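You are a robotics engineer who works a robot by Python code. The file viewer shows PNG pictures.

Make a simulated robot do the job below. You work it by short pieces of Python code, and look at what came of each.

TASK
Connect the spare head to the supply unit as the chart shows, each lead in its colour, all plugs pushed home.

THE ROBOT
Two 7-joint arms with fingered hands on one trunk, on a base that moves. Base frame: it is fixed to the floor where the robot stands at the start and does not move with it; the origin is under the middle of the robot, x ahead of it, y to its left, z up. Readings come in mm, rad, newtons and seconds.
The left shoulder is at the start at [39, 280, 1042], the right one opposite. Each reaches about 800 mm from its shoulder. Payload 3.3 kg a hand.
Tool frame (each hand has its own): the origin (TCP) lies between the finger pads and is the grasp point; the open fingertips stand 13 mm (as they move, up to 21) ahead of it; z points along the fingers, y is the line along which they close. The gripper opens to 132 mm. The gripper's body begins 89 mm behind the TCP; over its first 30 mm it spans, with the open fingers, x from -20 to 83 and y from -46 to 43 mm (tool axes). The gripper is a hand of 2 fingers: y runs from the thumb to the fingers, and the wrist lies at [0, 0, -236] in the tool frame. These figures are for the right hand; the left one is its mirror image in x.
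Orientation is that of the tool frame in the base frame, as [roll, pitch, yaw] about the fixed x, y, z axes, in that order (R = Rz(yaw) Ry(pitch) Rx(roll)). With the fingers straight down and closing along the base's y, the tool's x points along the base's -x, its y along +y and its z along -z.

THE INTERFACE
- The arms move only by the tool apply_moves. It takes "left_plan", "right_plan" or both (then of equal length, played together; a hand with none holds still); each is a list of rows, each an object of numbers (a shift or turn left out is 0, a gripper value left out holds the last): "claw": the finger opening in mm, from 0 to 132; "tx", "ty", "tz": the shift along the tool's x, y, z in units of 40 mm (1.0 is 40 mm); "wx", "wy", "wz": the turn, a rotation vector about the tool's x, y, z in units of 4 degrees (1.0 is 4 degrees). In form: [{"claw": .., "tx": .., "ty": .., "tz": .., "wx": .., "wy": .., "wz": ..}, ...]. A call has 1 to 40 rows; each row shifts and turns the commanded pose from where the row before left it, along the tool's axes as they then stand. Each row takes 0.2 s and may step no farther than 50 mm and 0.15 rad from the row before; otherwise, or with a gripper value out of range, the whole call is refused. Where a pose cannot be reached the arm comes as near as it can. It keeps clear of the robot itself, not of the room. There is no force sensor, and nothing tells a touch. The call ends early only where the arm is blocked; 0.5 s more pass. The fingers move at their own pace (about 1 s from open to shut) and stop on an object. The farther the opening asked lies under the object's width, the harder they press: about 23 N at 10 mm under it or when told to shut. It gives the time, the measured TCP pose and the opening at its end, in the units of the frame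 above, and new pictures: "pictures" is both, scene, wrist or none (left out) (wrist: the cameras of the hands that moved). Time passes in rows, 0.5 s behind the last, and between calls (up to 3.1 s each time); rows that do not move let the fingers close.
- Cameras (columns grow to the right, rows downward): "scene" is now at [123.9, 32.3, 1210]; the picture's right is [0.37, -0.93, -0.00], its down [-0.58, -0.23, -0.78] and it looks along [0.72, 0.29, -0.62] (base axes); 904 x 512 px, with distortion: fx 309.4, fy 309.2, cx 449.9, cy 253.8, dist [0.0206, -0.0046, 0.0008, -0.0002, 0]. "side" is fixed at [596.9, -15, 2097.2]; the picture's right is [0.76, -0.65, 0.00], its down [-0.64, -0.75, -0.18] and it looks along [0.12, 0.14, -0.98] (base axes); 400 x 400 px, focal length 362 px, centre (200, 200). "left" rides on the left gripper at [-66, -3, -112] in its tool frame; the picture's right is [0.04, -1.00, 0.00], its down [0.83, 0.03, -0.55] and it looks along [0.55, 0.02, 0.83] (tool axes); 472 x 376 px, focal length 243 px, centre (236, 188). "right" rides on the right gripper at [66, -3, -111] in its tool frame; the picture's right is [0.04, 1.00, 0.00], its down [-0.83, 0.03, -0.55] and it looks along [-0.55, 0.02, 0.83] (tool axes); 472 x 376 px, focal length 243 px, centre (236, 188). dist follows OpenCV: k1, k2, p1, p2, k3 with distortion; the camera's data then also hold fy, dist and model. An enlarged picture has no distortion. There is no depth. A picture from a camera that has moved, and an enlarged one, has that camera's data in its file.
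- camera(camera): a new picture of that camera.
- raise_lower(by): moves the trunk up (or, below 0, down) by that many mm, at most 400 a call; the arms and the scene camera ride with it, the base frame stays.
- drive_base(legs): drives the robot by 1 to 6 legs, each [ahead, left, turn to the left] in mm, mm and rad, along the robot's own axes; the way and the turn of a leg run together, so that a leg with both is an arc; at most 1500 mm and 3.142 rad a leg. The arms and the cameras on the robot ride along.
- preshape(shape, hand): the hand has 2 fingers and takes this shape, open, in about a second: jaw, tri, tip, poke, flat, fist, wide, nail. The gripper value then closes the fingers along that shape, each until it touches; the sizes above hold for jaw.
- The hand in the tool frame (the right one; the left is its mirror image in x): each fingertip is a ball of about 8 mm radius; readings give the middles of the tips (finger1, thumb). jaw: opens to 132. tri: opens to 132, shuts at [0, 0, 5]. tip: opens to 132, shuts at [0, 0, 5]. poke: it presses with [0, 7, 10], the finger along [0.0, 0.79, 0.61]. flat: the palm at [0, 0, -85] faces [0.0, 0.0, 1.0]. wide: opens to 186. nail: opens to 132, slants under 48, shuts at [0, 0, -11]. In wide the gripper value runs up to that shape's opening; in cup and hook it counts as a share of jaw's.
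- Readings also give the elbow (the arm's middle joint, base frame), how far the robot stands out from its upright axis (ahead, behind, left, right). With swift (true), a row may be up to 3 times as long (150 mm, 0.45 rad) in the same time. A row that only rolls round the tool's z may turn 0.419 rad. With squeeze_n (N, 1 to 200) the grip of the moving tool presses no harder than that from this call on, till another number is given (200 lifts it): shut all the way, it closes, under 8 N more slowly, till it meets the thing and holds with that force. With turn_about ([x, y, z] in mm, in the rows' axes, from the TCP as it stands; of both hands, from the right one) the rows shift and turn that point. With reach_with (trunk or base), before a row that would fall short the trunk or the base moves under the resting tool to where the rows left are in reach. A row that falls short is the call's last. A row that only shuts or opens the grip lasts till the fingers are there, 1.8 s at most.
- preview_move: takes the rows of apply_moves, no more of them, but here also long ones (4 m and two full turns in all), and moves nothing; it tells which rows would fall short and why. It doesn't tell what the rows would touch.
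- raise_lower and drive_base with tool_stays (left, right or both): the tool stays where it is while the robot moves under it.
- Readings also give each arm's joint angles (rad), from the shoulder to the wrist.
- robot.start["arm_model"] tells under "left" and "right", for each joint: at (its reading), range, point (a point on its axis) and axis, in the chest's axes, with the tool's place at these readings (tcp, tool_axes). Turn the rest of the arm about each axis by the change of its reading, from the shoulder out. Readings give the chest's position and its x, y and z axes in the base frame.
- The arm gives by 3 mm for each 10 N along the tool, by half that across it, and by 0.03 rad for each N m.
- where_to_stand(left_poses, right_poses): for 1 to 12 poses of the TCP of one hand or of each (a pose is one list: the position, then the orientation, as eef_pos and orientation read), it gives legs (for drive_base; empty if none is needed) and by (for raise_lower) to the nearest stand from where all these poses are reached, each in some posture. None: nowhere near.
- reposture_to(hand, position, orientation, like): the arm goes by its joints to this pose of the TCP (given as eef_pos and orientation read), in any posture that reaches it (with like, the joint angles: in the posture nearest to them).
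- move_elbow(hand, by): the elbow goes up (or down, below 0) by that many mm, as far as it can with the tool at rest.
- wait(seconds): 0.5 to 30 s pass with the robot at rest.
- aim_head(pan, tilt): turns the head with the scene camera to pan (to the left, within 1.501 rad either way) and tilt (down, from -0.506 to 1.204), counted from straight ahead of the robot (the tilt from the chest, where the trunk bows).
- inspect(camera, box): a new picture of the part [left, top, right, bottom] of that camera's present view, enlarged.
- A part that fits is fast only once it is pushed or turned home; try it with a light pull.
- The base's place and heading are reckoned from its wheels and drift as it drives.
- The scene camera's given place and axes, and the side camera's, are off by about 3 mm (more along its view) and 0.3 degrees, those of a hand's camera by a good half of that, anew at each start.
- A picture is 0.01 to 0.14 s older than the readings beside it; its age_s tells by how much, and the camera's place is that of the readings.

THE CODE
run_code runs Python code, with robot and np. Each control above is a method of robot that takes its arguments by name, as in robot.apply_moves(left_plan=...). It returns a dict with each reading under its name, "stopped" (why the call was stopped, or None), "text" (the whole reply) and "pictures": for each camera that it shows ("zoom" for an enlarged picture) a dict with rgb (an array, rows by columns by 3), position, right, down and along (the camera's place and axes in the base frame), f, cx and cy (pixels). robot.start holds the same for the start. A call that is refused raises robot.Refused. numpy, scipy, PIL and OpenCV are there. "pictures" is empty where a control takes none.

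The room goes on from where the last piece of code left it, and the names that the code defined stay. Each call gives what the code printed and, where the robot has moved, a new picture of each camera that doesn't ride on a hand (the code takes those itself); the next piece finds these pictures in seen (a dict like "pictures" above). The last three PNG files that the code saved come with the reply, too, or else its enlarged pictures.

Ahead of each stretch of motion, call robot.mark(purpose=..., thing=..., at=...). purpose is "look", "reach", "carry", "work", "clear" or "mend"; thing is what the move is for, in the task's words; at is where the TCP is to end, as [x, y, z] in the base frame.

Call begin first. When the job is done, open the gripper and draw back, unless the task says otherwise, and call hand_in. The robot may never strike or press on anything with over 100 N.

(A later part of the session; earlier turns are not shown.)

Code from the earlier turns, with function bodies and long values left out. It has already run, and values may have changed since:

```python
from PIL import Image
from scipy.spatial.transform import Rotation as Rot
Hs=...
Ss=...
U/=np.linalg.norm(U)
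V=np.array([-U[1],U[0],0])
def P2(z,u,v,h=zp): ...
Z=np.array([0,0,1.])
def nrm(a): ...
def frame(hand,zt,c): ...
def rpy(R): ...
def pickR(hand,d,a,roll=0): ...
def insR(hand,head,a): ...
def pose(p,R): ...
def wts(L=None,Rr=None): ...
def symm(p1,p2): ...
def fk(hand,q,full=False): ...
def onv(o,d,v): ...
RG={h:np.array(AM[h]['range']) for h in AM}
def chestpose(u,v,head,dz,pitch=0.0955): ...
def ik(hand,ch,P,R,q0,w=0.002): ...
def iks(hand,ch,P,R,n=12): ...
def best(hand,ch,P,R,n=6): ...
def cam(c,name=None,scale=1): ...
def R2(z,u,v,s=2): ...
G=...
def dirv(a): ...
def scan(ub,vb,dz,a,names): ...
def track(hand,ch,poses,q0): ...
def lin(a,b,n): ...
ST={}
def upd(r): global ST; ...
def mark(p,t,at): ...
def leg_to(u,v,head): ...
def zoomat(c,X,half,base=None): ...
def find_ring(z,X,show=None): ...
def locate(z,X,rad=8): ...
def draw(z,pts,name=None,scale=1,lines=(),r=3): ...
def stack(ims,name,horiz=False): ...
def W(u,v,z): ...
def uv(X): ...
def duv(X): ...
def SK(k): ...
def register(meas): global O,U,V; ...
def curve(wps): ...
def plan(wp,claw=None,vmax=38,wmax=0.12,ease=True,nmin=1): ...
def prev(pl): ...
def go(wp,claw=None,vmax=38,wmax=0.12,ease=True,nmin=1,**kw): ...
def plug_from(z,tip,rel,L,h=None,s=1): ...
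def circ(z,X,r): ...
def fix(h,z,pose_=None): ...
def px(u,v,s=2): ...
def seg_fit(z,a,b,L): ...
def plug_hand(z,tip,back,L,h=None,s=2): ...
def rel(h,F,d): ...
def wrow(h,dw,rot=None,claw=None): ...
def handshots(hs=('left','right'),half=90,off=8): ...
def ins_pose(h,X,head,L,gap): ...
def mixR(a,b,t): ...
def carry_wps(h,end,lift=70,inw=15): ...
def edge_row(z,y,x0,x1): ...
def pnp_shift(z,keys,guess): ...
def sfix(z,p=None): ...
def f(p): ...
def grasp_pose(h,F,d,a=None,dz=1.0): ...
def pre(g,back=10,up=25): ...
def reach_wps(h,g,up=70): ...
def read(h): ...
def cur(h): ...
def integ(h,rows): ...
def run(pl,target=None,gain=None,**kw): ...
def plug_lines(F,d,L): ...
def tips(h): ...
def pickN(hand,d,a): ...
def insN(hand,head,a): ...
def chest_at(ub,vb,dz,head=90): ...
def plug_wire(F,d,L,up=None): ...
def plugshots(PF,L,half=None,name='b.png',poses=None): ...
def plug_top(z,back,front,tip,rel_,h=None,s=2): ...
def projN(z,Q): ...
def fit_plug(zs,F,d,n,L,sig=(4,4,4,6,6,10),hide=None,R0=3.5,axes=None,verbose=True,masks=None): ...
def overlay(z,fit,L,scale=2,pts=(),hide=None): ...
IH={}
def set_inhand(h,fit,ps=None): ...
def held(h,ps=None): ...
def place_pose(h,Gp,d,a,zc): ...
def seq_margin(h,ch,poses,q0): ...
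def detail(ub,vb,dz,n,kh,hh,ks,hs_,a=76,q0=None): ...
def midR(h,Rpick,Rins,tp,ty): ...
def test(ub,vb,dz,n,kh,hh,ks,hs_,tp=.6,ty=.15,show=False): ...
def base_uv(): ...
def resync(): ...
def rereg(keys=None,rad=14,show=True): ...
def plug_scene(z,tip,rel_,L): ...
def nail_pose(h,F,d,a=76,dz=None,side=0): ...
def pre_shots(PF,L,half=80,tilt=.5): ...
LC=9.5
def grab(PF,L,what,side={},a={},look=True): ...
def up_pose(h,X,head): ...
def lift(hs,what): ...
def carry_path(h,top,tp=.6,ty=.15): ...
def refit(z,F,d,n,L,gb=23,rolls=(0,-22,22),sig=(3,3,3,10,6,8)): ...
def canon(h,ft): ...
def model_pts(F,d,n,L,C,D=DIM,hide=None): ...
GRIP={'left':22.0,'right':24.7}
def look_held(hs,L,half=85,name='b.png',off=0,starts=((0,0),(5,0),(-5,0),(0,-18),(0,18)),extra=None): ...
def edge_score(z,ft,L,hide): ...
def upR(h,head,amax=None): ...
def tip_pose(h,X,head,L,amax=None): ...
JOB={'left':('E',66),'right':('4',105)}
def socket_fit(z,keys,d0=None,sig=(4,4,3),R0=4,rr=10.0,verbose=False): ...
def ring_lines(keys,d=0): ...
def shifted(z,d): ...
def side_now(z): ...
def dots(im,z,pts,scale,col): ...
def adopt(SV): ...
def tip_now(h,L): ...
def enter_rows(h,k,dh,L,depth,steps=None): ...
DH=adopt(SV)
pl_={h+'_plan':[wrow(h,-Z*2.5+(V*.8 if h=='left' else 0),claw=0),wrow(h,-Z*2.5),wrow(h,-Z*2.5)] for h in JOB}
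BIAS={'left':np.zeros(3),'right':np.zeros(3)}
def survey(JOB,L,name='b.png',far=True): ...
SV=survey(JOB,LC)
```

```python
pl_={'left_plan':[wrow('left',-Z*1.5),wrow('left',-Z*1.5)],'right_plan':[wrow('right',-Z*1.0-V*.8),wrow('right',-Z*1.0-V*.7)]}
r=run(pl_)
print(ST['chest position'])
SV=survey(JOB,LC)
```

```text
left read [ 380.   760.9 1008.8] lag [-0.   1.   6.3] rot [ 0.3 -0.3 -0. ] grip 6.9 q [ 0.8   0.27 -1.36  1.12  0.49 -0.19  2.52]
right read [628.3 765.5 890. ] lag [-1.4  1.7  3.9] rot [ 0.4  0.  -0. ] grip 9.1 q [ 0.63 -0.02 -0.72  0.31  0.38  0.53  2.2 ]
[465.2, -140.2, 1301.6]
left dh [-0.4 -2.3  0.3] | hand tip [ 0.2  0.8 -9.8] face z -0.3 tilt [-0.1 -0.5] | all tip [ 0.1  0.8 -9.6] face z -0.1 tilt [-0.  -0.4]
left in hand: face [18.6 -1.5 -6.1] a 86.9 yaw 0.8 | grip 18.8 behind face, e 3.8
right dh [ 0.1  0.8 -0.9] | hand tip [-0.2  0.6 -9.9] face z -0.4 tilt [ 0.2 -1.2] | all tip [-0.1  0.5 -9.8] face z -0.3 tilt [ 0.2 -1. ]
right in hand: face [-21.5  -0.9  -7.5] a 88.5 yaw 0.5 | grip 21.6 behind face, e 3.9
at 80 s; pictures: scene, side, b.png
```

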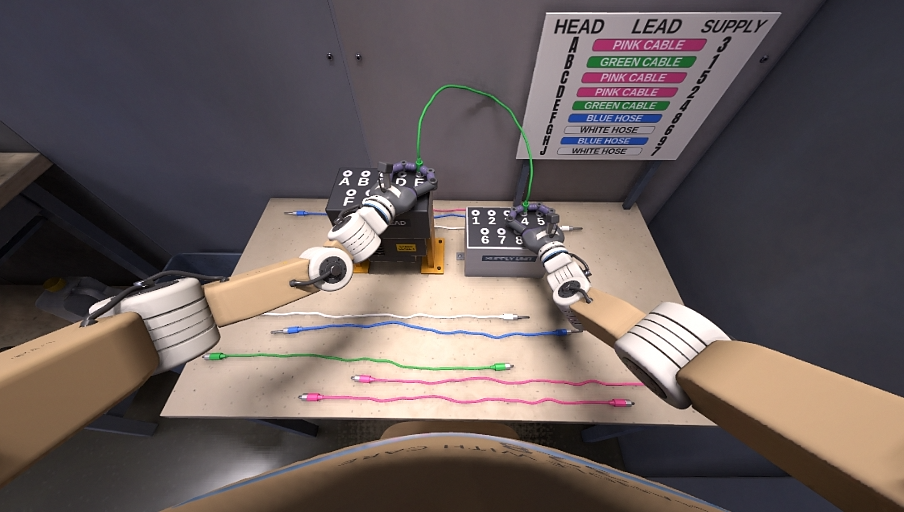

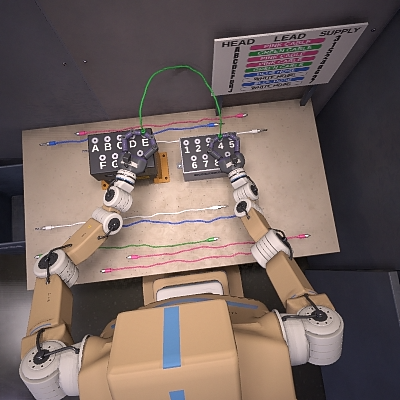

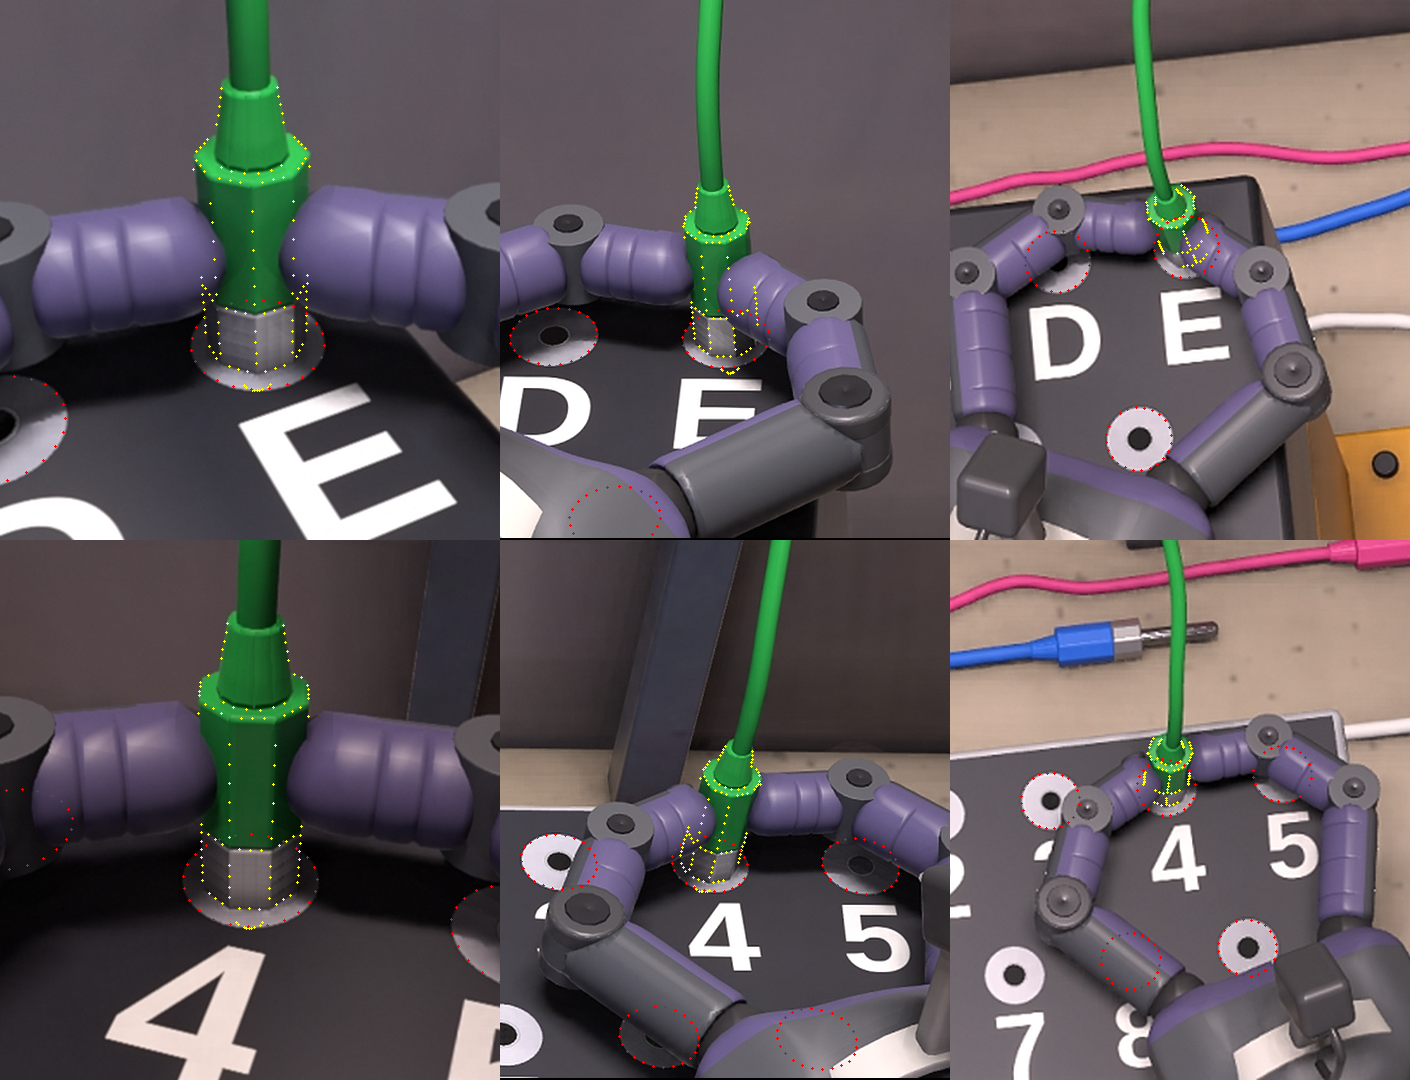

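```python
def lag(h): return read(h)[0]-cur(h)[0]
def pull(JOB,L,what,up=2.0,sq=4):
    mark('work',what,read(list(JOB)[0])[0]+Z*up)
    run({h+'_plan':[wrow(h,Z*lag(h)[2]*.7,claw=0),wrow(h,Z*(lag(h)[2]*.3+up))] for h in JOB},squeeze_n=sq)
    return survey(JOB,L)
SV=pull(JOB,LC,'green cable')
```

```text
left read [ 380.3  760.1 1009.9] lag [ 0.3  0.1 -0.9] rot [-0.   0.  -0.1] grip 6.9 q [ 0.79  0.29 -1.36  1.16  0.49 -0.22  2.51]
right read [629.  764.8 890.5] lag [-0.8  1.1 -1.5] rot [ 0.1 -0.   0.1] grip 9.1 q [ 0.58  0.05 -0.8   0.48  0.42  0.42  2.25]
left dh [ 0.3 -2.1 -0. ] | hand tip [-0.   0.5 -9.5] face z -0.0 tilt [-0.8 -0.9] | all tip [ 0.   0.6 -9.6] face z -0.1 tilt [-0.8 -1. ]
left in hand: face [20.  -1.6 -4.8] a 87.2 yaw 1.1 | grip 20.3 behind face, e 6.5
right dh [-0.6  2.  -1.6] | hand tip [-0.2  0.2 -9.6] face z -0.1 tilt [-0.7 -0.4] | all tip [-0.2  0.4 -9.7] face z -0.2 tilt [-0.8 -0.2]
right in hand: face [-22.7  -1.6  -5.3] a 87.1 yaw -0.2 | grip 23.0 behind face, e 5.6
at 82 s; pictures: scene, side, b.png
```

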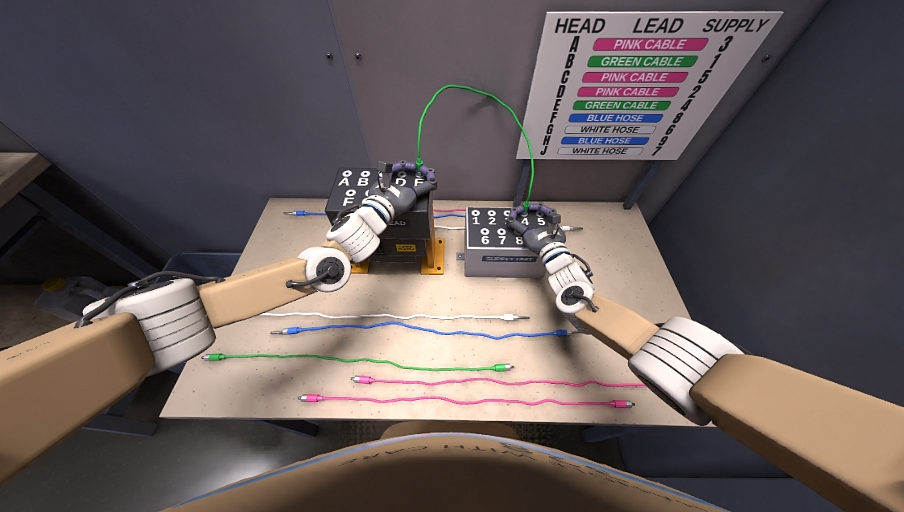

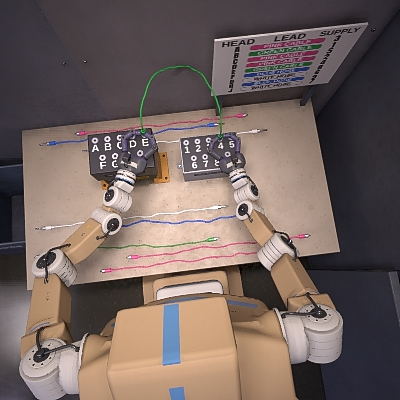

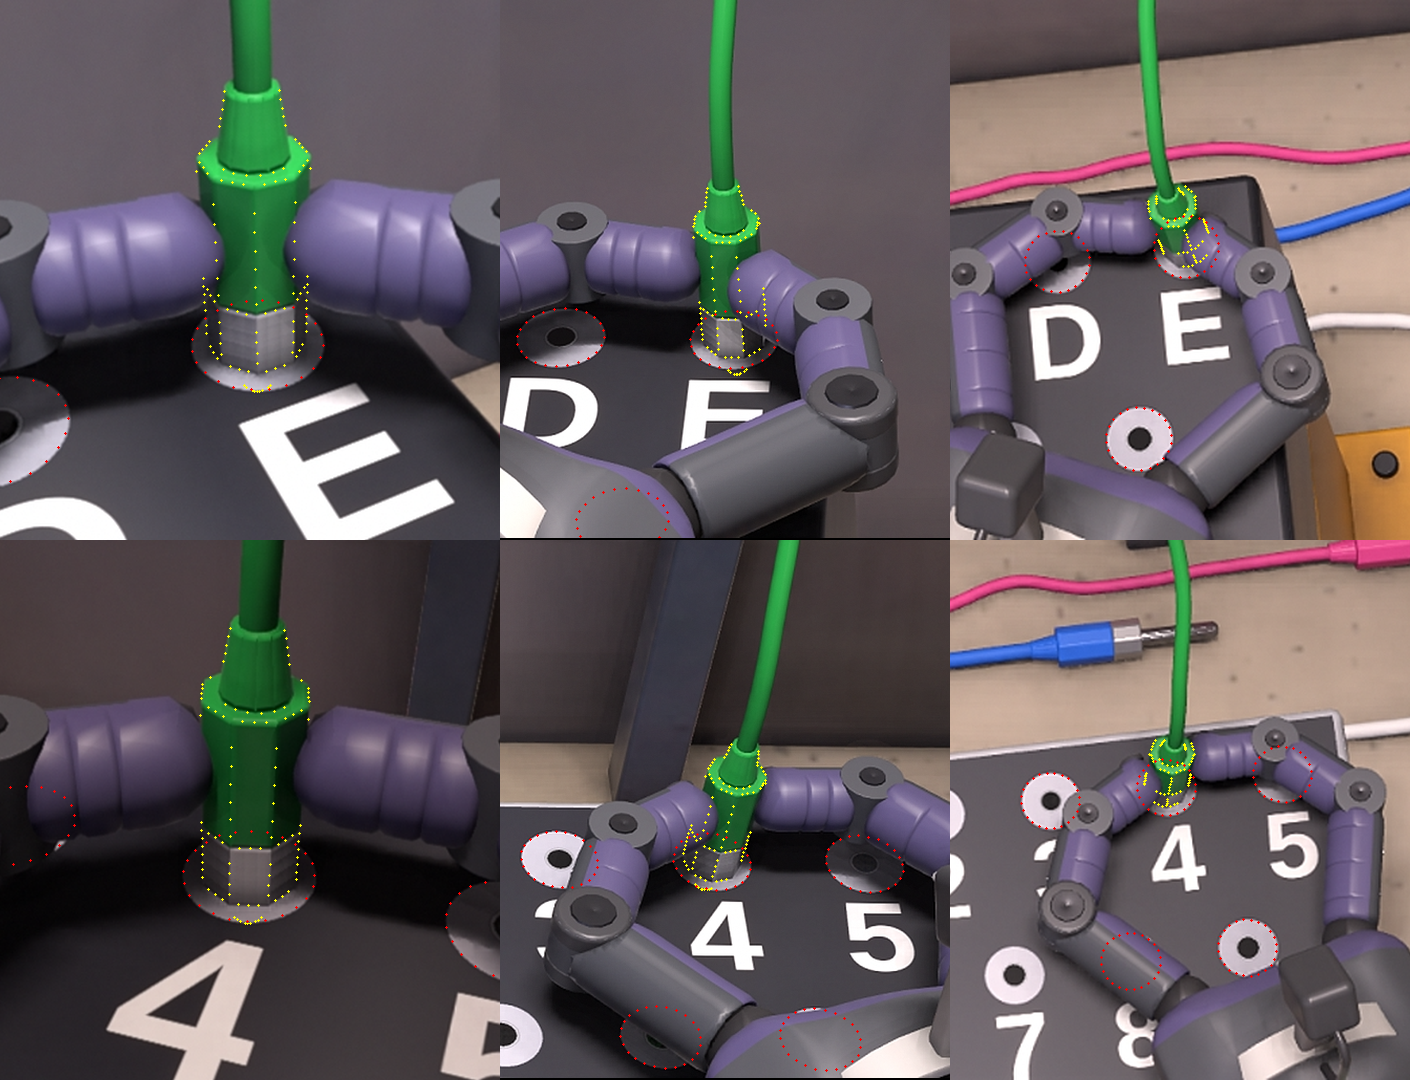

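```python
def test2(ub,vb,dz,plugs,job,a=85,tp=.6,ty=.15,q0=None,head=90):
    ch=chest_at(ub,vb,dz,head); s=''
    for h,(u,v,an) in zip(('left','right'),plugs):
        k,hd=job[h]
        pk=(W(u,v,737),pickN(h,dirv(an),a)); R=insN(h,hd,78); R2=insN(h,hd,87); S=SK(k); top=S+Z*130-V*70
        R1=insN(h,hd,a)
        poses=[pk,(pk[0]+Z*50,midR(h,pk[1],R1,.12,0)),((pk[0]+top)/2+V*20,midR(h,pk[1],R1,tp,ty)),(top,R),(S+Z*60+dirv(hd)*7,R2),(S+Z*15+dirv(hd)*7,R2)]
        path=[]
        for a_,b_ in zip(poses[:-1],poses[1:]): path+=lin(a_,b_,4)
        o=track(h,ch,[poses[0]]*6+path,[1.0,.5,-1.7,1.3,-1.1,-.5,2.3])[5:]
        i=int(np.argmin([x[1] for x in o])); j=int(np.argmin(np.minimum(o[i][0]-RG[h][:,0],RG[h][:,1]-o[i][0])))
        el=max(uv(ch[0]+ch[1]@fk(h,x[0],True)[2][3])[0] for x in o)
        s+=' %s %.2f@%d/j%d e%.0f q4 %.2f elb %.0f;'%(k,o[i][1],i,j+1,max(x[2] for x in o),o[-1][0][3],el)
    return s
for dz in (230,205,180):
    print(dz,'p1',test2(456,126,dz,G['p1'],{'left':('D',66),'right':('2',100)}),'\n    p2',test2(456,126,dz,G['p2'],{'left':('D',66),'right':('2',100)}),'\n    p1',test2(456,126,dz,G['p1'],{'left':('C',66),'right':('5',114)}))
b0=sfix(cam('scene'))
zl=sfix(zoomat('scene',W(210,365,745),76,b0)); zr=sfix(zoomat('scene',W(840,365,745),76,b0))
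stack([draw(zl,[]),draw(zr,[])],'c.png')
```

```text
230 p1  D 0.16@0/j7 e0 q4 1.29 elb 106; 2 0.18@20/j2 e2 q4 0.30 elb 1005; 
    p2  D 0.19@11/j7 e0 q4 1.28 elb 83; 2 0.18@20/j2 e2 q4 0.30 elb 989; 
    p1  C 0.16@0/j7 e0 q4 1.32 elb 106; 5 0.43@11/j7 e0 q4 0.59 elb 1005;
205 p1  D 0.05@0/j7 e1 q4 1.39 elb 103; 2 0.35@20/j2 e0 q4 0.57 elb 1011; 
    p2  D 0.10@11/j7 e0 q4 1.39 elb 73; 2 0.35@20/j2 e0 q4 0.55 elb 995; 
    p1  C 0.05@0/j7 e1 q4 1.42 elb 103; 5 0.37@11/j7 e0 q4 0.84 elb 1011;
180 p1  D -0.05@0/j7 e1 q4 1.48 elb 101; 2 0.34@10/j7 e1 q4 0.82 elb 1015; 
    p2  D 0.02@11/j7 e0 q4 1.48 elb 70; 2 0.30@4/j4 e1 q4 0.80 elb 999; 
    p1  C -0.05@0/j7 e1 q4 1.51 elb 101; 5 0.31@11/j7 e0 q4 1.02 elb 1015;
at 82 s; pictures: c.png
```

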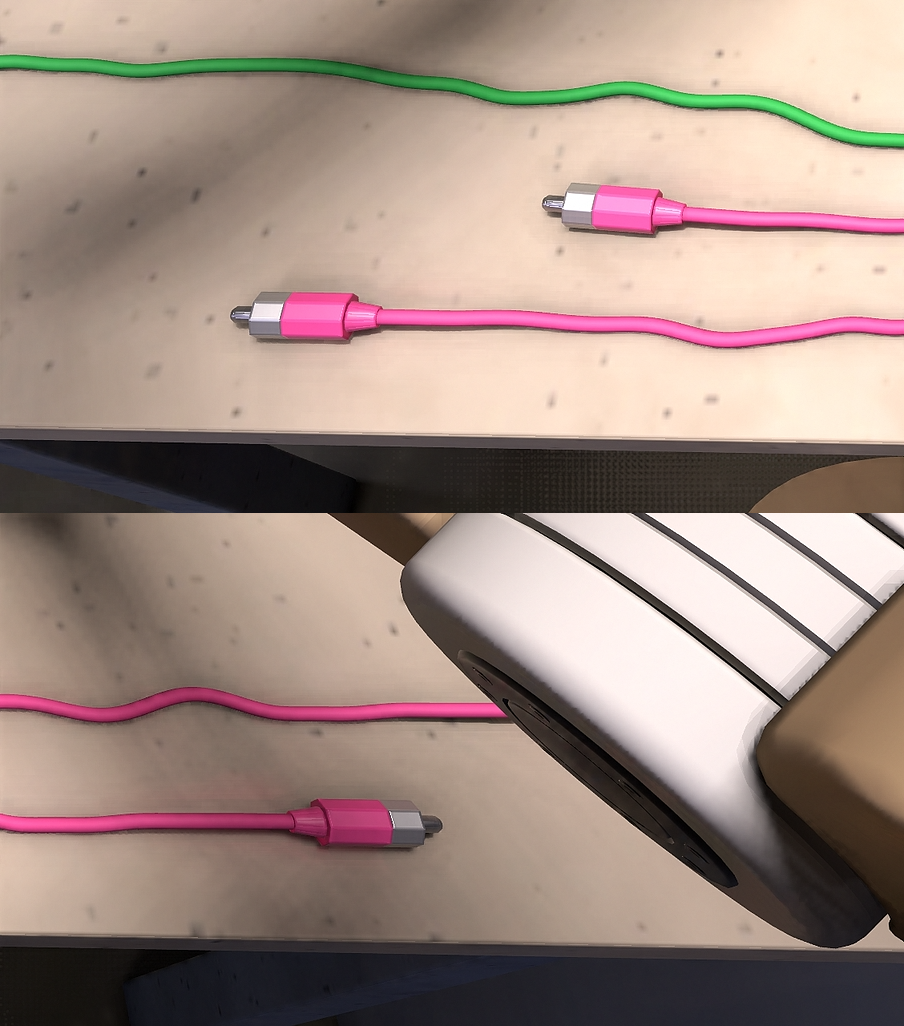

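```python
AP=86
def nail_pose(h,F,d,a=None,dz=None,side=0):
    R=pickN(h,nrm(d-Z*(d@Z)),AP if a is None else a); dz={'left':0.8,'right':2.0}[h] if dz is None else dz
    return F-d*{'left':23,'right':22.5}[h]-R@np.array([0,-0.5,-12.])+Z*dz+R[:,1]*side,R
def grab(PF,L,what,side={},a={}):
    gp={h:nail_pose(h,*PF[h][:2],a=a.get(h),side=side.get(h,0)) for h in PF}
    mark('reach',what,list(gp.values())[0][0])
    go({h:[(gp[h][0]+Z*8,gp[h][1]),gp[h]] for h in gp},vmax=10)
    for h in PF:
        set_inhand(h,PF[h],read(h)); GRIP[h]=(IH[h][0]-np.array([0,0,-12.]))@IH[h][1]
    run({h+'_plan':[{'claw':0}] for h in PF},squeeze_n=5)
def leave_path(h,end,back=55):
    """from a socket back out and over to the pose 'end' above a lying plug"""
    P,R=cur(h); hd=nrm(R[:,2]-Z*R[2,2]); w1=P-hd*back+Z*12
    w2=w1+V*(585-uv(w1)[1])+Z*10+U*(uv(end[0])[0]-uv(w1)[0])*.3
    w3=(w2+end[0])/2+Z*15
    def mr(tp,ty):
        d=end[1]@(R.T@-Z); ax=np.cross(d,-Z); ang=np.arctan2(np.linalg.norm(ax),d@-Z); ax=nrm(ax)
        psi=Rot.from_matrix(R@(Rot.from_rotvec(ax*ang).as_matrix()@end[1]).T).as_rotvec()
        return Rot.from_rotvec(psi*ty).as_matrix()@Rot.from_rotvec(ax*ang*tp).as_matrix()@end[1]
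    return [(w1,R),(w2,mr(.8,.45)),(w3,mr(.42,.1)),end]
def release_and(wp,what,claw=23,**kw):
    pl_=plan(wp,**kw)
    for k in pl_: pl_[k]=[{'claw':claw}]+pl_[k]
    return pl_
PF={'left':plug_scene(zl,(231,314),(380,317),LC),'right':plug_scene(zr,(442,825-513),(291,822-513),LC)}
gp={h:nail_pose(h,*PF[h][:2]) for h in PF}
pl_=release_and({h:leave_path(h,(gp[h][0]+Z*(20+42),gp[h][1])) for h in gp},'green cable'); prev(pl_)
```

```text
len 52.0 ang 180.0 tip [137.78 345.83 745.3 ]
fit dp [ 0.1 -0.2 -0.   0.   0.2 -3.5] n [126] rms 0.41
  face [147.4  345.92 745.28] ang -179.8
len 51.8 ang -0.0 tip [829.66 346.74 745.3 ]
fit dp [-0.4  0.4 -0.   0.   0.2  3.7] n [126] rms 0.54
  face [819.59 347.19 745.27] ang 0.2
rows 23 | every row is in reach
left fingertips at the last pose, as now bent (base frame): [[338.0, 203.0, 806.0], [326.0, 183.0, 806.0]]
right fingertips at the last pose, as now bent (base frame): [[874.0, -117.0, 808.0], [860.0, -140.0, 808.0]]
at 82 s; pictures: scene, side
```

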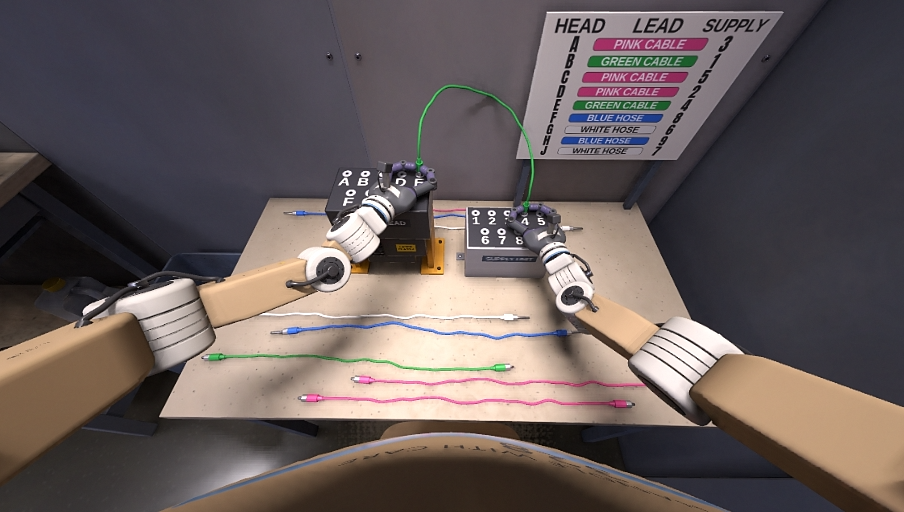

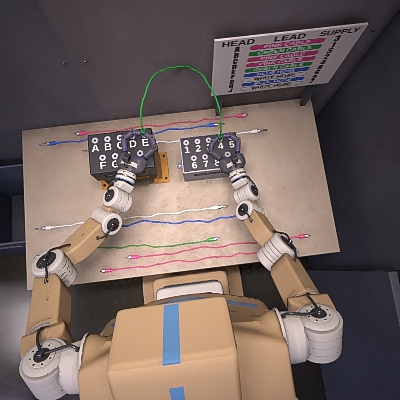

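```python
def release(hs,what,back=55,claw=23):
    wp={}
    for h in hs:
        P,R=cur(h); hd=nrm(R[:,2]-Z*R[2,2]); wp[h]=[(P-hd*back+Z*12,R)]
    mark('clear',what,wp[hs[0]][0][0])
    return run(release_and(wp,what,claw=claw,vmax=24),gain=0.5,squeeze_n=200)
def to_plugs(PF,L,what,up=20,a={},claw=None,preview=False):
    gp={h:nail_pose(h,*PF[h][:2],a=a.get(h)) for h in PF}
    pl_=plan({h:leave_path(h,(gp[h][0]+Z*up,gp[h][1]),back=0)[1:] for h in gp},claw)
    if preview: prev(pl_); return
    mark('reach',what,list(gp.values())[0][0]); return run(pl_)
release(['left','right'],'green cable')
to_plugs(PF,LC,'pink cable',up=62)
r=upd(robot.raise_lower(by=-42)); resync(); print(uv(cur('left')[0]),uv(cur('right')[0]),ST['chest position'])
hz=pre_shots(PF,LC)
```

```text
left read [ 359.   710.8 1022.9] lag [1.4 1.1 0.1] rot [ 0.   0.  -0.1] grip 22.7 q [ 0.73  0.47 -1.4   1.49  0.58 -0.34  2.43]
right read [643.1 708.3 905.4] lag [-1.  -2.3  1.4] rot [ 0. -0. -0.] grip 21.4 q [ 0.35  0.29 -0.88  1.06  0.5   0.16  2.21]
left read [169.7 349.  796.4] lag [0.2 2.5 0.3] rot [ 0.3 -0.3 -0.1] grip 22.9 q [ 1.1   0.72 -1.94  2.01 -1.14 -0.63  2.81]
right read [797.6 348.5 795.9] lag [-0.3  0.8 -1.4] rot [-0.1  0.2 -0.1] grip 21.5 q [ 0.77  0.97 -1.48  2.   -1.23 -0.68  2.49]
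[169.7  347.34 753.4 ] [796.8  347.88 755.5 ] [466.3, -138.8, 1259.4]
fit dp [-1.7 -0.3  0.8 -0.4 -0.3  2.3] n [122] rms 0.53
fit dp [ 0.   0.  -0.1 -0.2  0.   0.3] n [122] rms 0.50
left face [149.02 346.23 746.23] ang 180.0 n [ 0.01 -0.01  1.  ]
fit dp [ 0.2  0.2 -0.3 -0.4 -0.3 -3.6] n [122] rms 0.41
fit dp [ 0.2 -0.  -0.2 -0.2 -0.  -0.3] n [122] rms 0.36
right face [819.9  347.27 744.91] ang -0.2 n [-0.01  0.    1.  ]
at 91 s; pictures: scene, side, b.png
```

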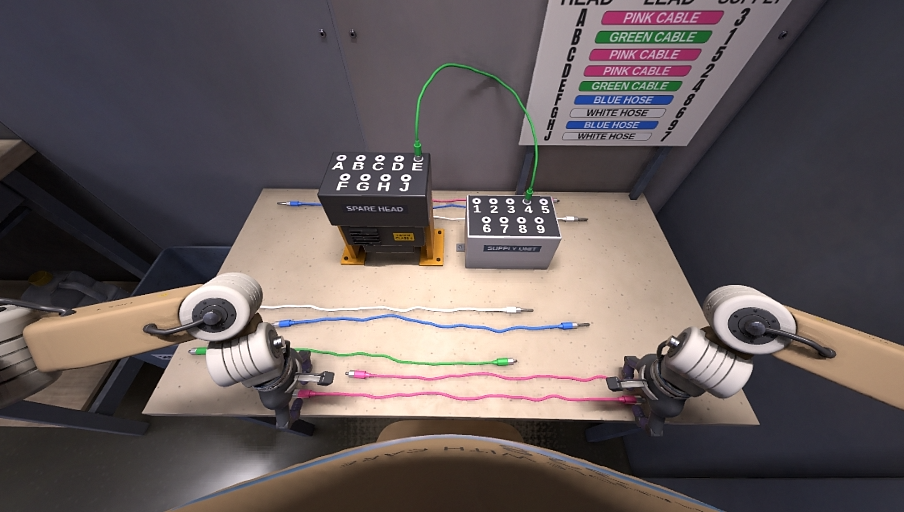

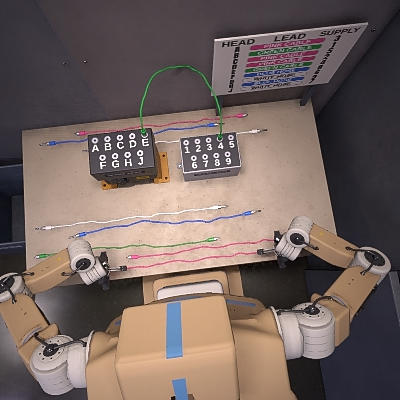

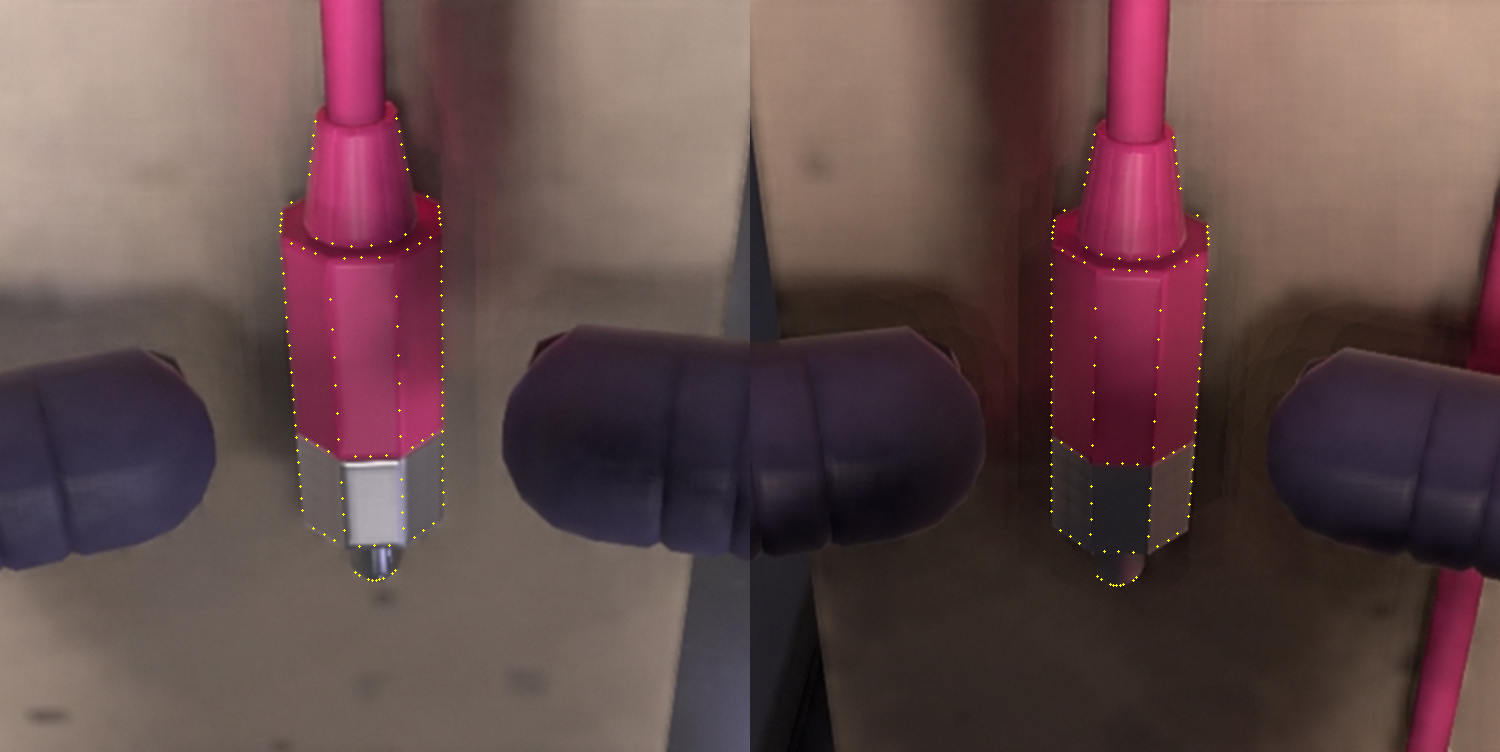

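```python
def lift(hs,what,sq=12):
    mark('carry',what,cur(hs[0])[0]+Z*22)
    run({h+'_plan':[wrow(h,Z*6),wrow(h,Z*8),wrow(h,Z*8+U*(2 if h=='left' else -2))] for h in hs},gain=0.3)
    if min(ST[h+'_grip_width'] for h in hs)>8: run({h+'_plan':[{'claw':0}] for h in hs},squeeze_n=sq)
E0={'left':4.6,'right':5.0}
grab(PF,LC,'pink cable'); lift(['left','right'],'pink cable')
hz=look_held(['left','right'],LC)
def leanR(h,head,lean):
    return Rot.from_rotvec(np.cross(Z,dirv(head))*np.radians(lean)).as_matrix()@upR(h,head,180)
def to_hover(JOB,L,tops,gap=24,lean=9,tp=.6,ty=.15):
    wp={}
    for h,(k,hd) in JOB.items():
        P,R=cur(h); sg=1 if h=='left' else -1; Ru=upR(h,hd,180); hv=tip_pose(h,SK(k)+Z*gap,hd,L); top=(tops[h],leanR(h,hd,lean))
        m=(P+top[0])/2; m=m+V*(min(uv(m)[1],550)-uv(m)[1])+Z*15
        wp[h]=[(P+Z*45+U*sg*8+V*8,midR(h,R,Ru,.12,0)),(m,midR(h,R,Ru,tp,ty)),top,(hv[0]+Z*40-V*8,mixR(top[1],hv[1],.6)),hv]
    return plan(wp,vmax=36,wmax=.115)
JOB={'left':('D',66),'right':('2',102)}
pl_=to_hover(JOB,LC,{'left':W(295,690,1130),'right':W(650,690,1030)}); prev(pl_)
```

```text
left read [171.5 347.2 736.9] lag [0.3 0.5 2.1] rot [0.  0.1 0.2] grip 23.8 q [ 0.81  0.74 -1.56  1.92 -1.3  -0.74  2.67]
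right read [798.7 348.9 735.8] lag [0.4 1.  1.1] rot [ 0.  -0.2  0.3] grip 22.9 q [ 0.54  0.93 -1.2   1.92 -1.29 -0.75  2.37]
left in hand: face [23.1 -1.  -7.7] a 86.4 yaw 0.2 | grip 23.3 behind face, e 2.9
right in hand: face [-21.9  -1.6  -7.5] a 86.3 yaw -0.3 | grip 22.1 behind face, e 3.1
left read [172.3 347.9 737.2] lag [1.1 1.2 2.4] rot [0.2 0.2 0.2] grip 12.3 q [ 0.81  0.74 -1.56  1.92 -1.3  -0.73  2.67]
right read [799.1 350.1 736.1] lag [0.9 2.2 1.4] rot [ 0.3 -0.1  0.2] grip 13.2 q [ 0.54  0.93 -1.2   1.92 -1.29 -0.76  2.36]
left read [174.8 347.8 756.4] lag [ 1.6  1.1 -0.4] rot [0.1 0.2 0.2] grip 11.2 q [ 0.93  0.74 -1.66  2.   -1.34 -0.69  2.8 ]
right read [795.4 345.4 756.5] lag [-0.9 -2.4 -0.2] rot [ 0.1 -0.3  0.2] grip 11.8 q [ 0.65  0.95 -1.3   2.01 -1.35 -0.72  2.51]
left read [174.8 347.7 756.4] lag [ 1.2  0.7 -0.3] rot [0.1 0.1 0.2] grip 10.2 q [ 0.93  0.74 -1.66  2.   -1.34 -0.69  2.8 ]
right read [795.2 345.5 756.5] lag [-0.8 -1.6 -0.2] rot [ 0.1 -0.1  0.2] grip 10.4 q [ 0.65  0.95 -1.3   2.01 -1.35 -0.72  2.51]
left in hand: face [24.4 -0.9 -8.5] a 88.3 yaw 0.1 | grip 24.5 behind face, e 2.8
   scores [0.66, 0.66, 0.66, 0.66, 0.65] roll 1  world tilt (u,v) [-57.2   0.1]
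right in hand: face [-22.7  -0.5  -7.8] a 87.9 yaw 0.7 | grip 22.9 behind face, e 3.3
   scores [0.68, 0.68, 0.68, 0.68, 0.68] roll 1  world tilt (u,v) [57.3  0.6]
rows 28 | every row is in reach
left fingertips at the last pose, as now bent (base frame): [[676.0, 467.0, 1049.0], [690.0, 446.0, 1050.0]]
right fingertips at the last pose, as now bent (base frame): [[878.0, 343.0, 926.0], [854.0, 351.0, 926.0]]
at 96 s; pictures: scene, side, b.png
```

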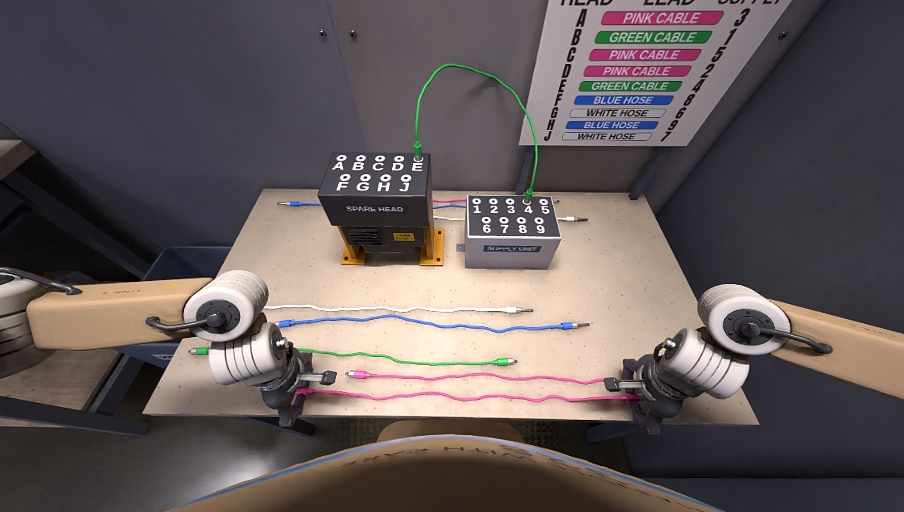

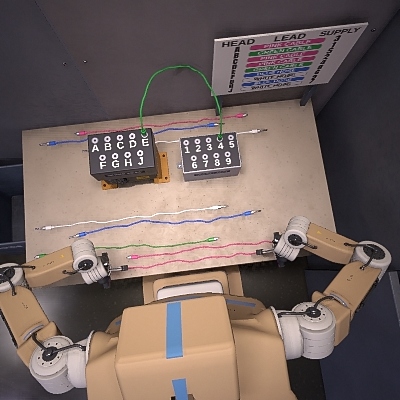

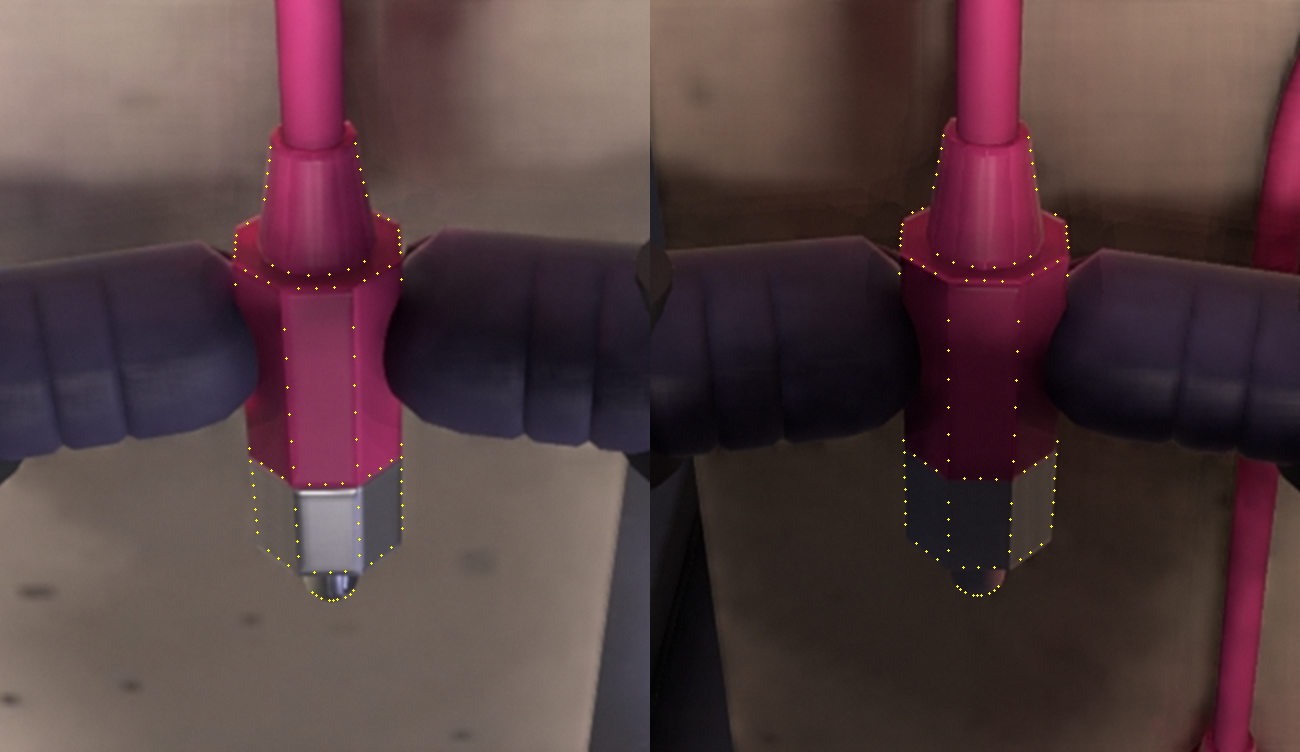

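```python
E0={'left':3.2,'right':3.6}
mark('carry','pink cable',tip_pose('left',SK('D')-Z*LC,66,LC)[0])
r=run(pl_)
hz=look_held(['left','right'],LC,name='a.png')
BIAS={'left':np.zeros(3),'right':np.zeros(3)}
SV=survey(JOB,LC)
import os; os.remove('a.png')
```

```text
left read [ 342.9  765.1 1048.4] lag [0.7 0.5 0.5] rot [-0.2 -0.   0.3] grip 9.7 q [ 0.84  0.48 -1.2   1.48  0.32 -0.36  2.47]
right read [549.  763.2 923.3] lag [ 0.6 -1.5 -2.5] rot [-0.   0.2  0.1] grip 9.9 q [ 0.54  0.04 -0.92  0.95  0.55 -0.04  2.11]
left in hand: face [ 23.   -0.9 -12.2] a 92.9 yaw 0.1 | grip 23.0 behind face, e 1.0
   scores [0.73, 0.73, 0.73, 0.73, 0.73] roll 0  world tilt (u,v) [-2.3 -5.6]
right in hand: face [-22.8  -0.6 -10.1] a 94.2 yaw -0.2 | grip 22.6 behind face, e 3.6
   scores [0.69, 0.68, 0.69, 0.46, 0.69] roll 1  world tilt (u,v) [ 0.6 -7.2]
left dh [ 2.2 -1.5  1.2] | hand tip [-3.3 -2.2 25.2] face z 34.6 tilt [-2.3 -5.4] | all tip [-3.6 -2.9 26.1] face z 35.5 tilt [-2.1 -5.2]
left in hand: face [ 22.   -0.9 -13.2] a 92.5 yaw 0.0 | grip 22.0 behind face, e -0.3
right dh [0.8 0.7 0.2] | hand tip [ 0.1 -5.5 21.4] face z 30.8 tilt [ 0.5 -7.2] | all tip [ 0.1 -5.5 21.6] face z 31.0 tilt [ 0.5 -6.5]
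right in hand: face [-22.6  -0.6 -10.2] a 93.5 yaw 0.0 | grip 22.5 behind face, e 3.2
at 102 s; pictures: scene, side, b.png
```

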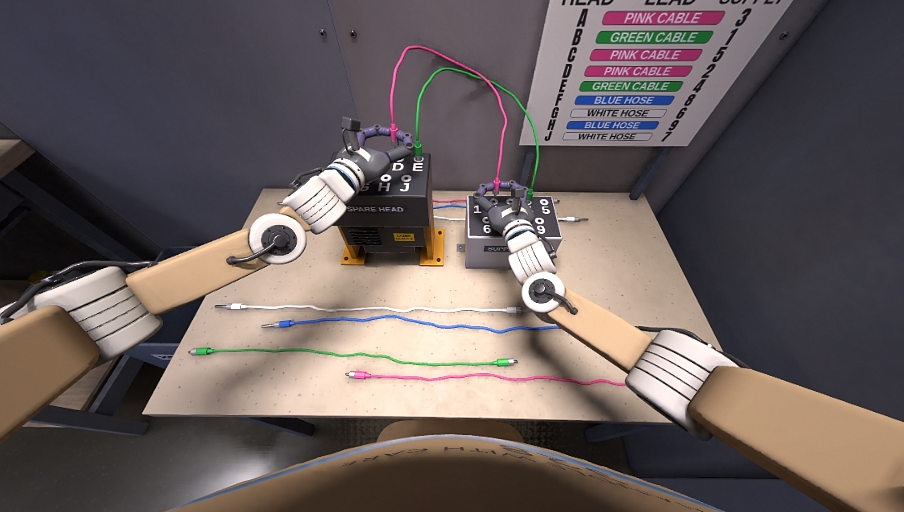

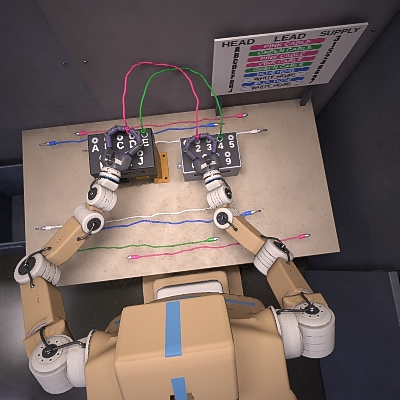

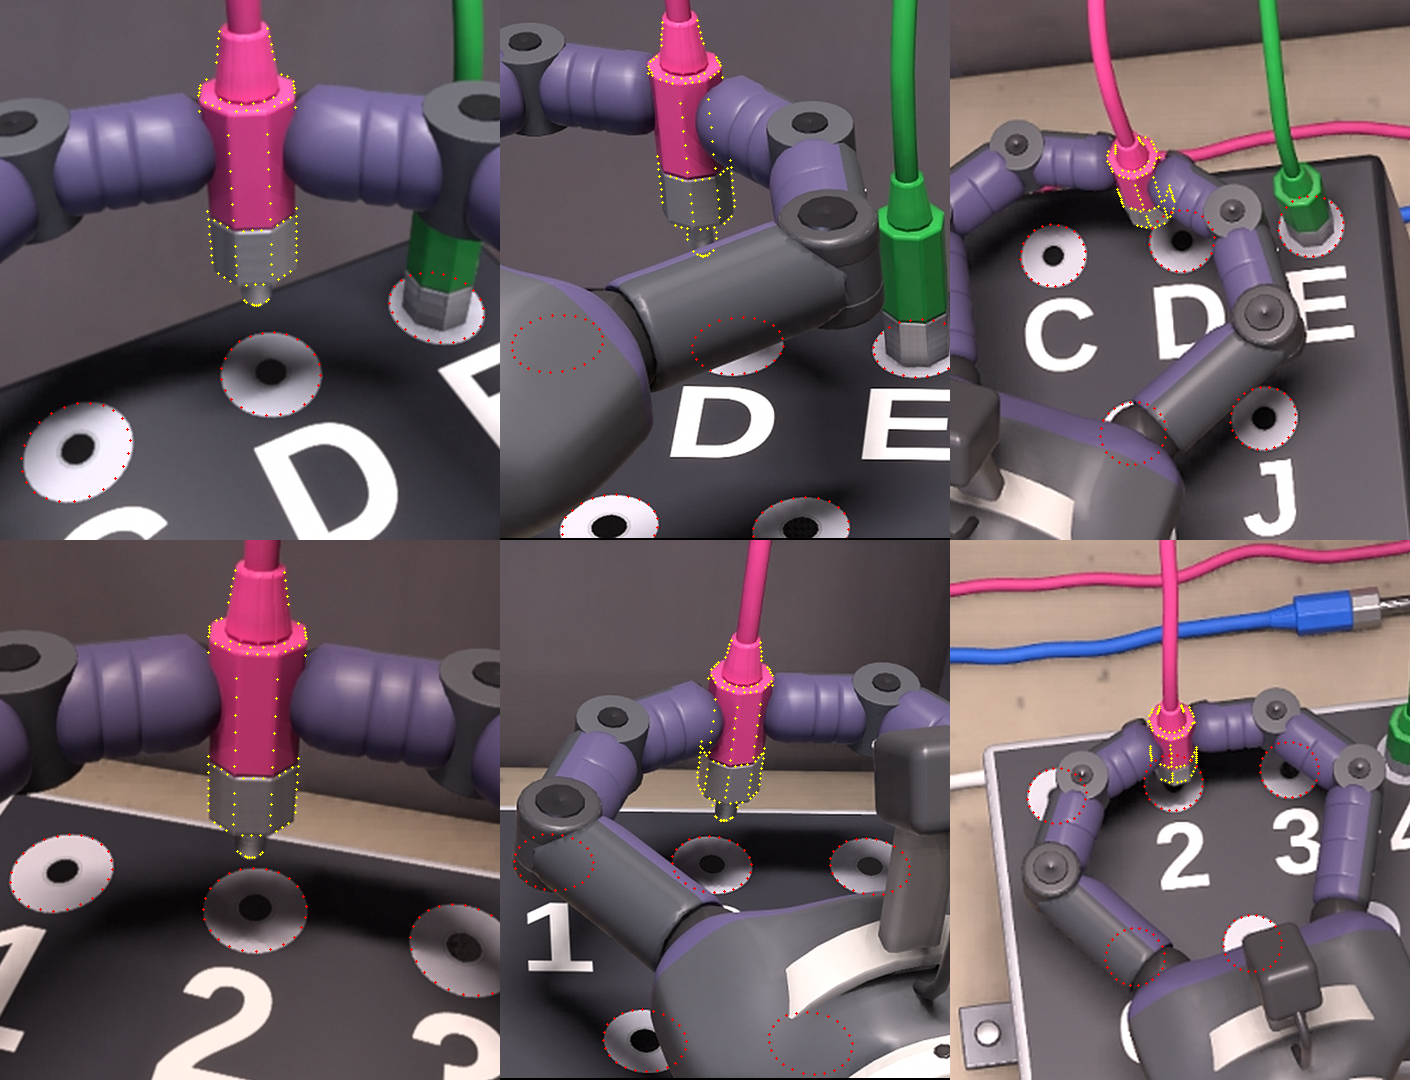

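```python
AIM=lambda k: SK(k)+V*0.6
def off(SV,h,k,L):
    F,d,n=SV[h]['f3']; return AIM(k)-(F+d*L),d
def close_in(SV,JOB,L,what,gap=2.0):
    wp={}
    for h,(k,hd) in JOB.items():
        P,R=cur(h); dlt=off(SV,h,k,L)[0]+Z*gap; lat=dlt-Z*dlt[2]
        wp[h]=[(P+lat+Z*dlt[2]*.6,R),(P+dlt,R)]
    mark('work',what,list(wp.values())[0][-1][0]-Z*(L+gap))
    go(wp,vmax=9); return survey(JOB,L)
def enter(SV,JOB,L,depth=5,st=.6):
    pl_={}
    for h,(k,hd) in JOB.items():
        dlt,d=off(SV,h,k,L); lat=dlt-Z*dlt[2]; gap=-dlt[2]; straight=(d-Z*d[2])*(L+GRIP[h]); g1=max(0,gap-2)*.7
        pl_[h+'_plan']=[wrow(h,lat-Z*g1),wrow(h,-Z*(gap-g1-.5)),wrow(h,-Z*2.5),wrow(h,-Z*(depth-2)+straight*st)]
    run(pl_); return survey(JOB,L)
def push(SV,JOB,L,extra=3.5,sq=20,n=3):
    pl_={}
    for h,(k,hd) in JOB.items():
        F,d,n_=SV[h]['f3']; g=F-d*GRIP[h]-AIM(k); lat=-(g-Z*g[2]); dz=F[2]-SK(k)[2]+extra
        pl_[h+'_plan']=[wrow(h,-Z*dz/n+(lat if i==0 else 0),claw=0) for i in range(n)]
    run(pl_,squeeze_n=sq); return survey(JOB,L)
SV=close_in(SV,JOB,LC,'pink cable')
ok=all(np.linalg.norm(off(SV,h,k,LC)[0][:2])<3.2 and 0.5<-off(SV,h,k,LC)[0][2]<7 for h,(k,hd) in JOB.items()); print(ok)
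if ok: SV=enter(SV,JOB,LC)
```

```text
left read [ 345.3  769.1 1025.5] lag [-1.   0.7  1.3] rot [ 0.  -0.   0.1] grip 9.7 q [ 0.81  0.43 -1.2   1.38  0.34 -0.29  2.46]
right read [547.2 770.6 905.2] lag [-1.5  0.8  0.7] rot [ 0.1 -0.4  0.2] grip 10.0 q [ 0.58 -0.03 -0.89  0.76  0.53  0.07  2.14]
left dh [ 0.6 -1.4  1. ] | hand tip [0.7 1.6 2.6] face z 12.0 tilt [-2.1 -5.1] | all tip [0.6 1.4 2.8] face z 12.3 tilt [-2. -5.]
left in hand: face [ 22.4  -0.9 -12.7] a 92.3 yaw 0.1 | grip 22.4 behind face, e 0.2
right dh [-0.1 -0.2 -0. ] | hand tip [-0.3  2.6  3.6] face z 13.1 tilt [ 1. -7.] | all tip [-0.2  2.3  4.1] face z 13.5 tilt [ 0.8 -6.3]
right in hand: face [-22.3  -0.4 -10.9] a 93.4 yaw -0.1 | grip 22.2 behind face, e 2.4
True
left read [ 343.8  766.9 1020.4] lag [-1.2  1.   4. ] rot [ 0.2 -0.1  0.3] grip 9.8 q [ 0.8   0.43 -1.21  1.38  0.36 -0.28  2.45]
right read [548.6 768.  897.7] lag [-0.6  2.   2.3] rot [ 0.1 -0.4  0. ] grip 10.0 q [ 0.57 -0.04 -0.88  0.72  0.54  0.11  2.14]
left dh [ 0.7 -0.6  1.2] | hand tip [ 0.4  0.9 -2.2] face z 7.3 tilt [ 0.4 -0.6] | all tip [ 0.4  1.1 -2.4] face z 7.1 tilt [ 0.3 -0.9]
left in hand: face [ 22.3  -1.  -10.7] a 87.8 yaw -0.4 | grip 22.3 behind face, e 0.5
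right dh [-0.   0.8 -1.3] | hand tip [-0.2  0.9 -2.1] face z 7.4 tilt [-1.2 -3. ] | all tip [-0.2  1.2 -2.5] face z 7.0 tilt [-1.  -3.1]
right in hand: face [-22.5  -1.   -8.7] a 89.9 yaw -1.3 | grip 22.5 behind face, e 3.3
at 105 s; pictures: scene, side, b.png
```

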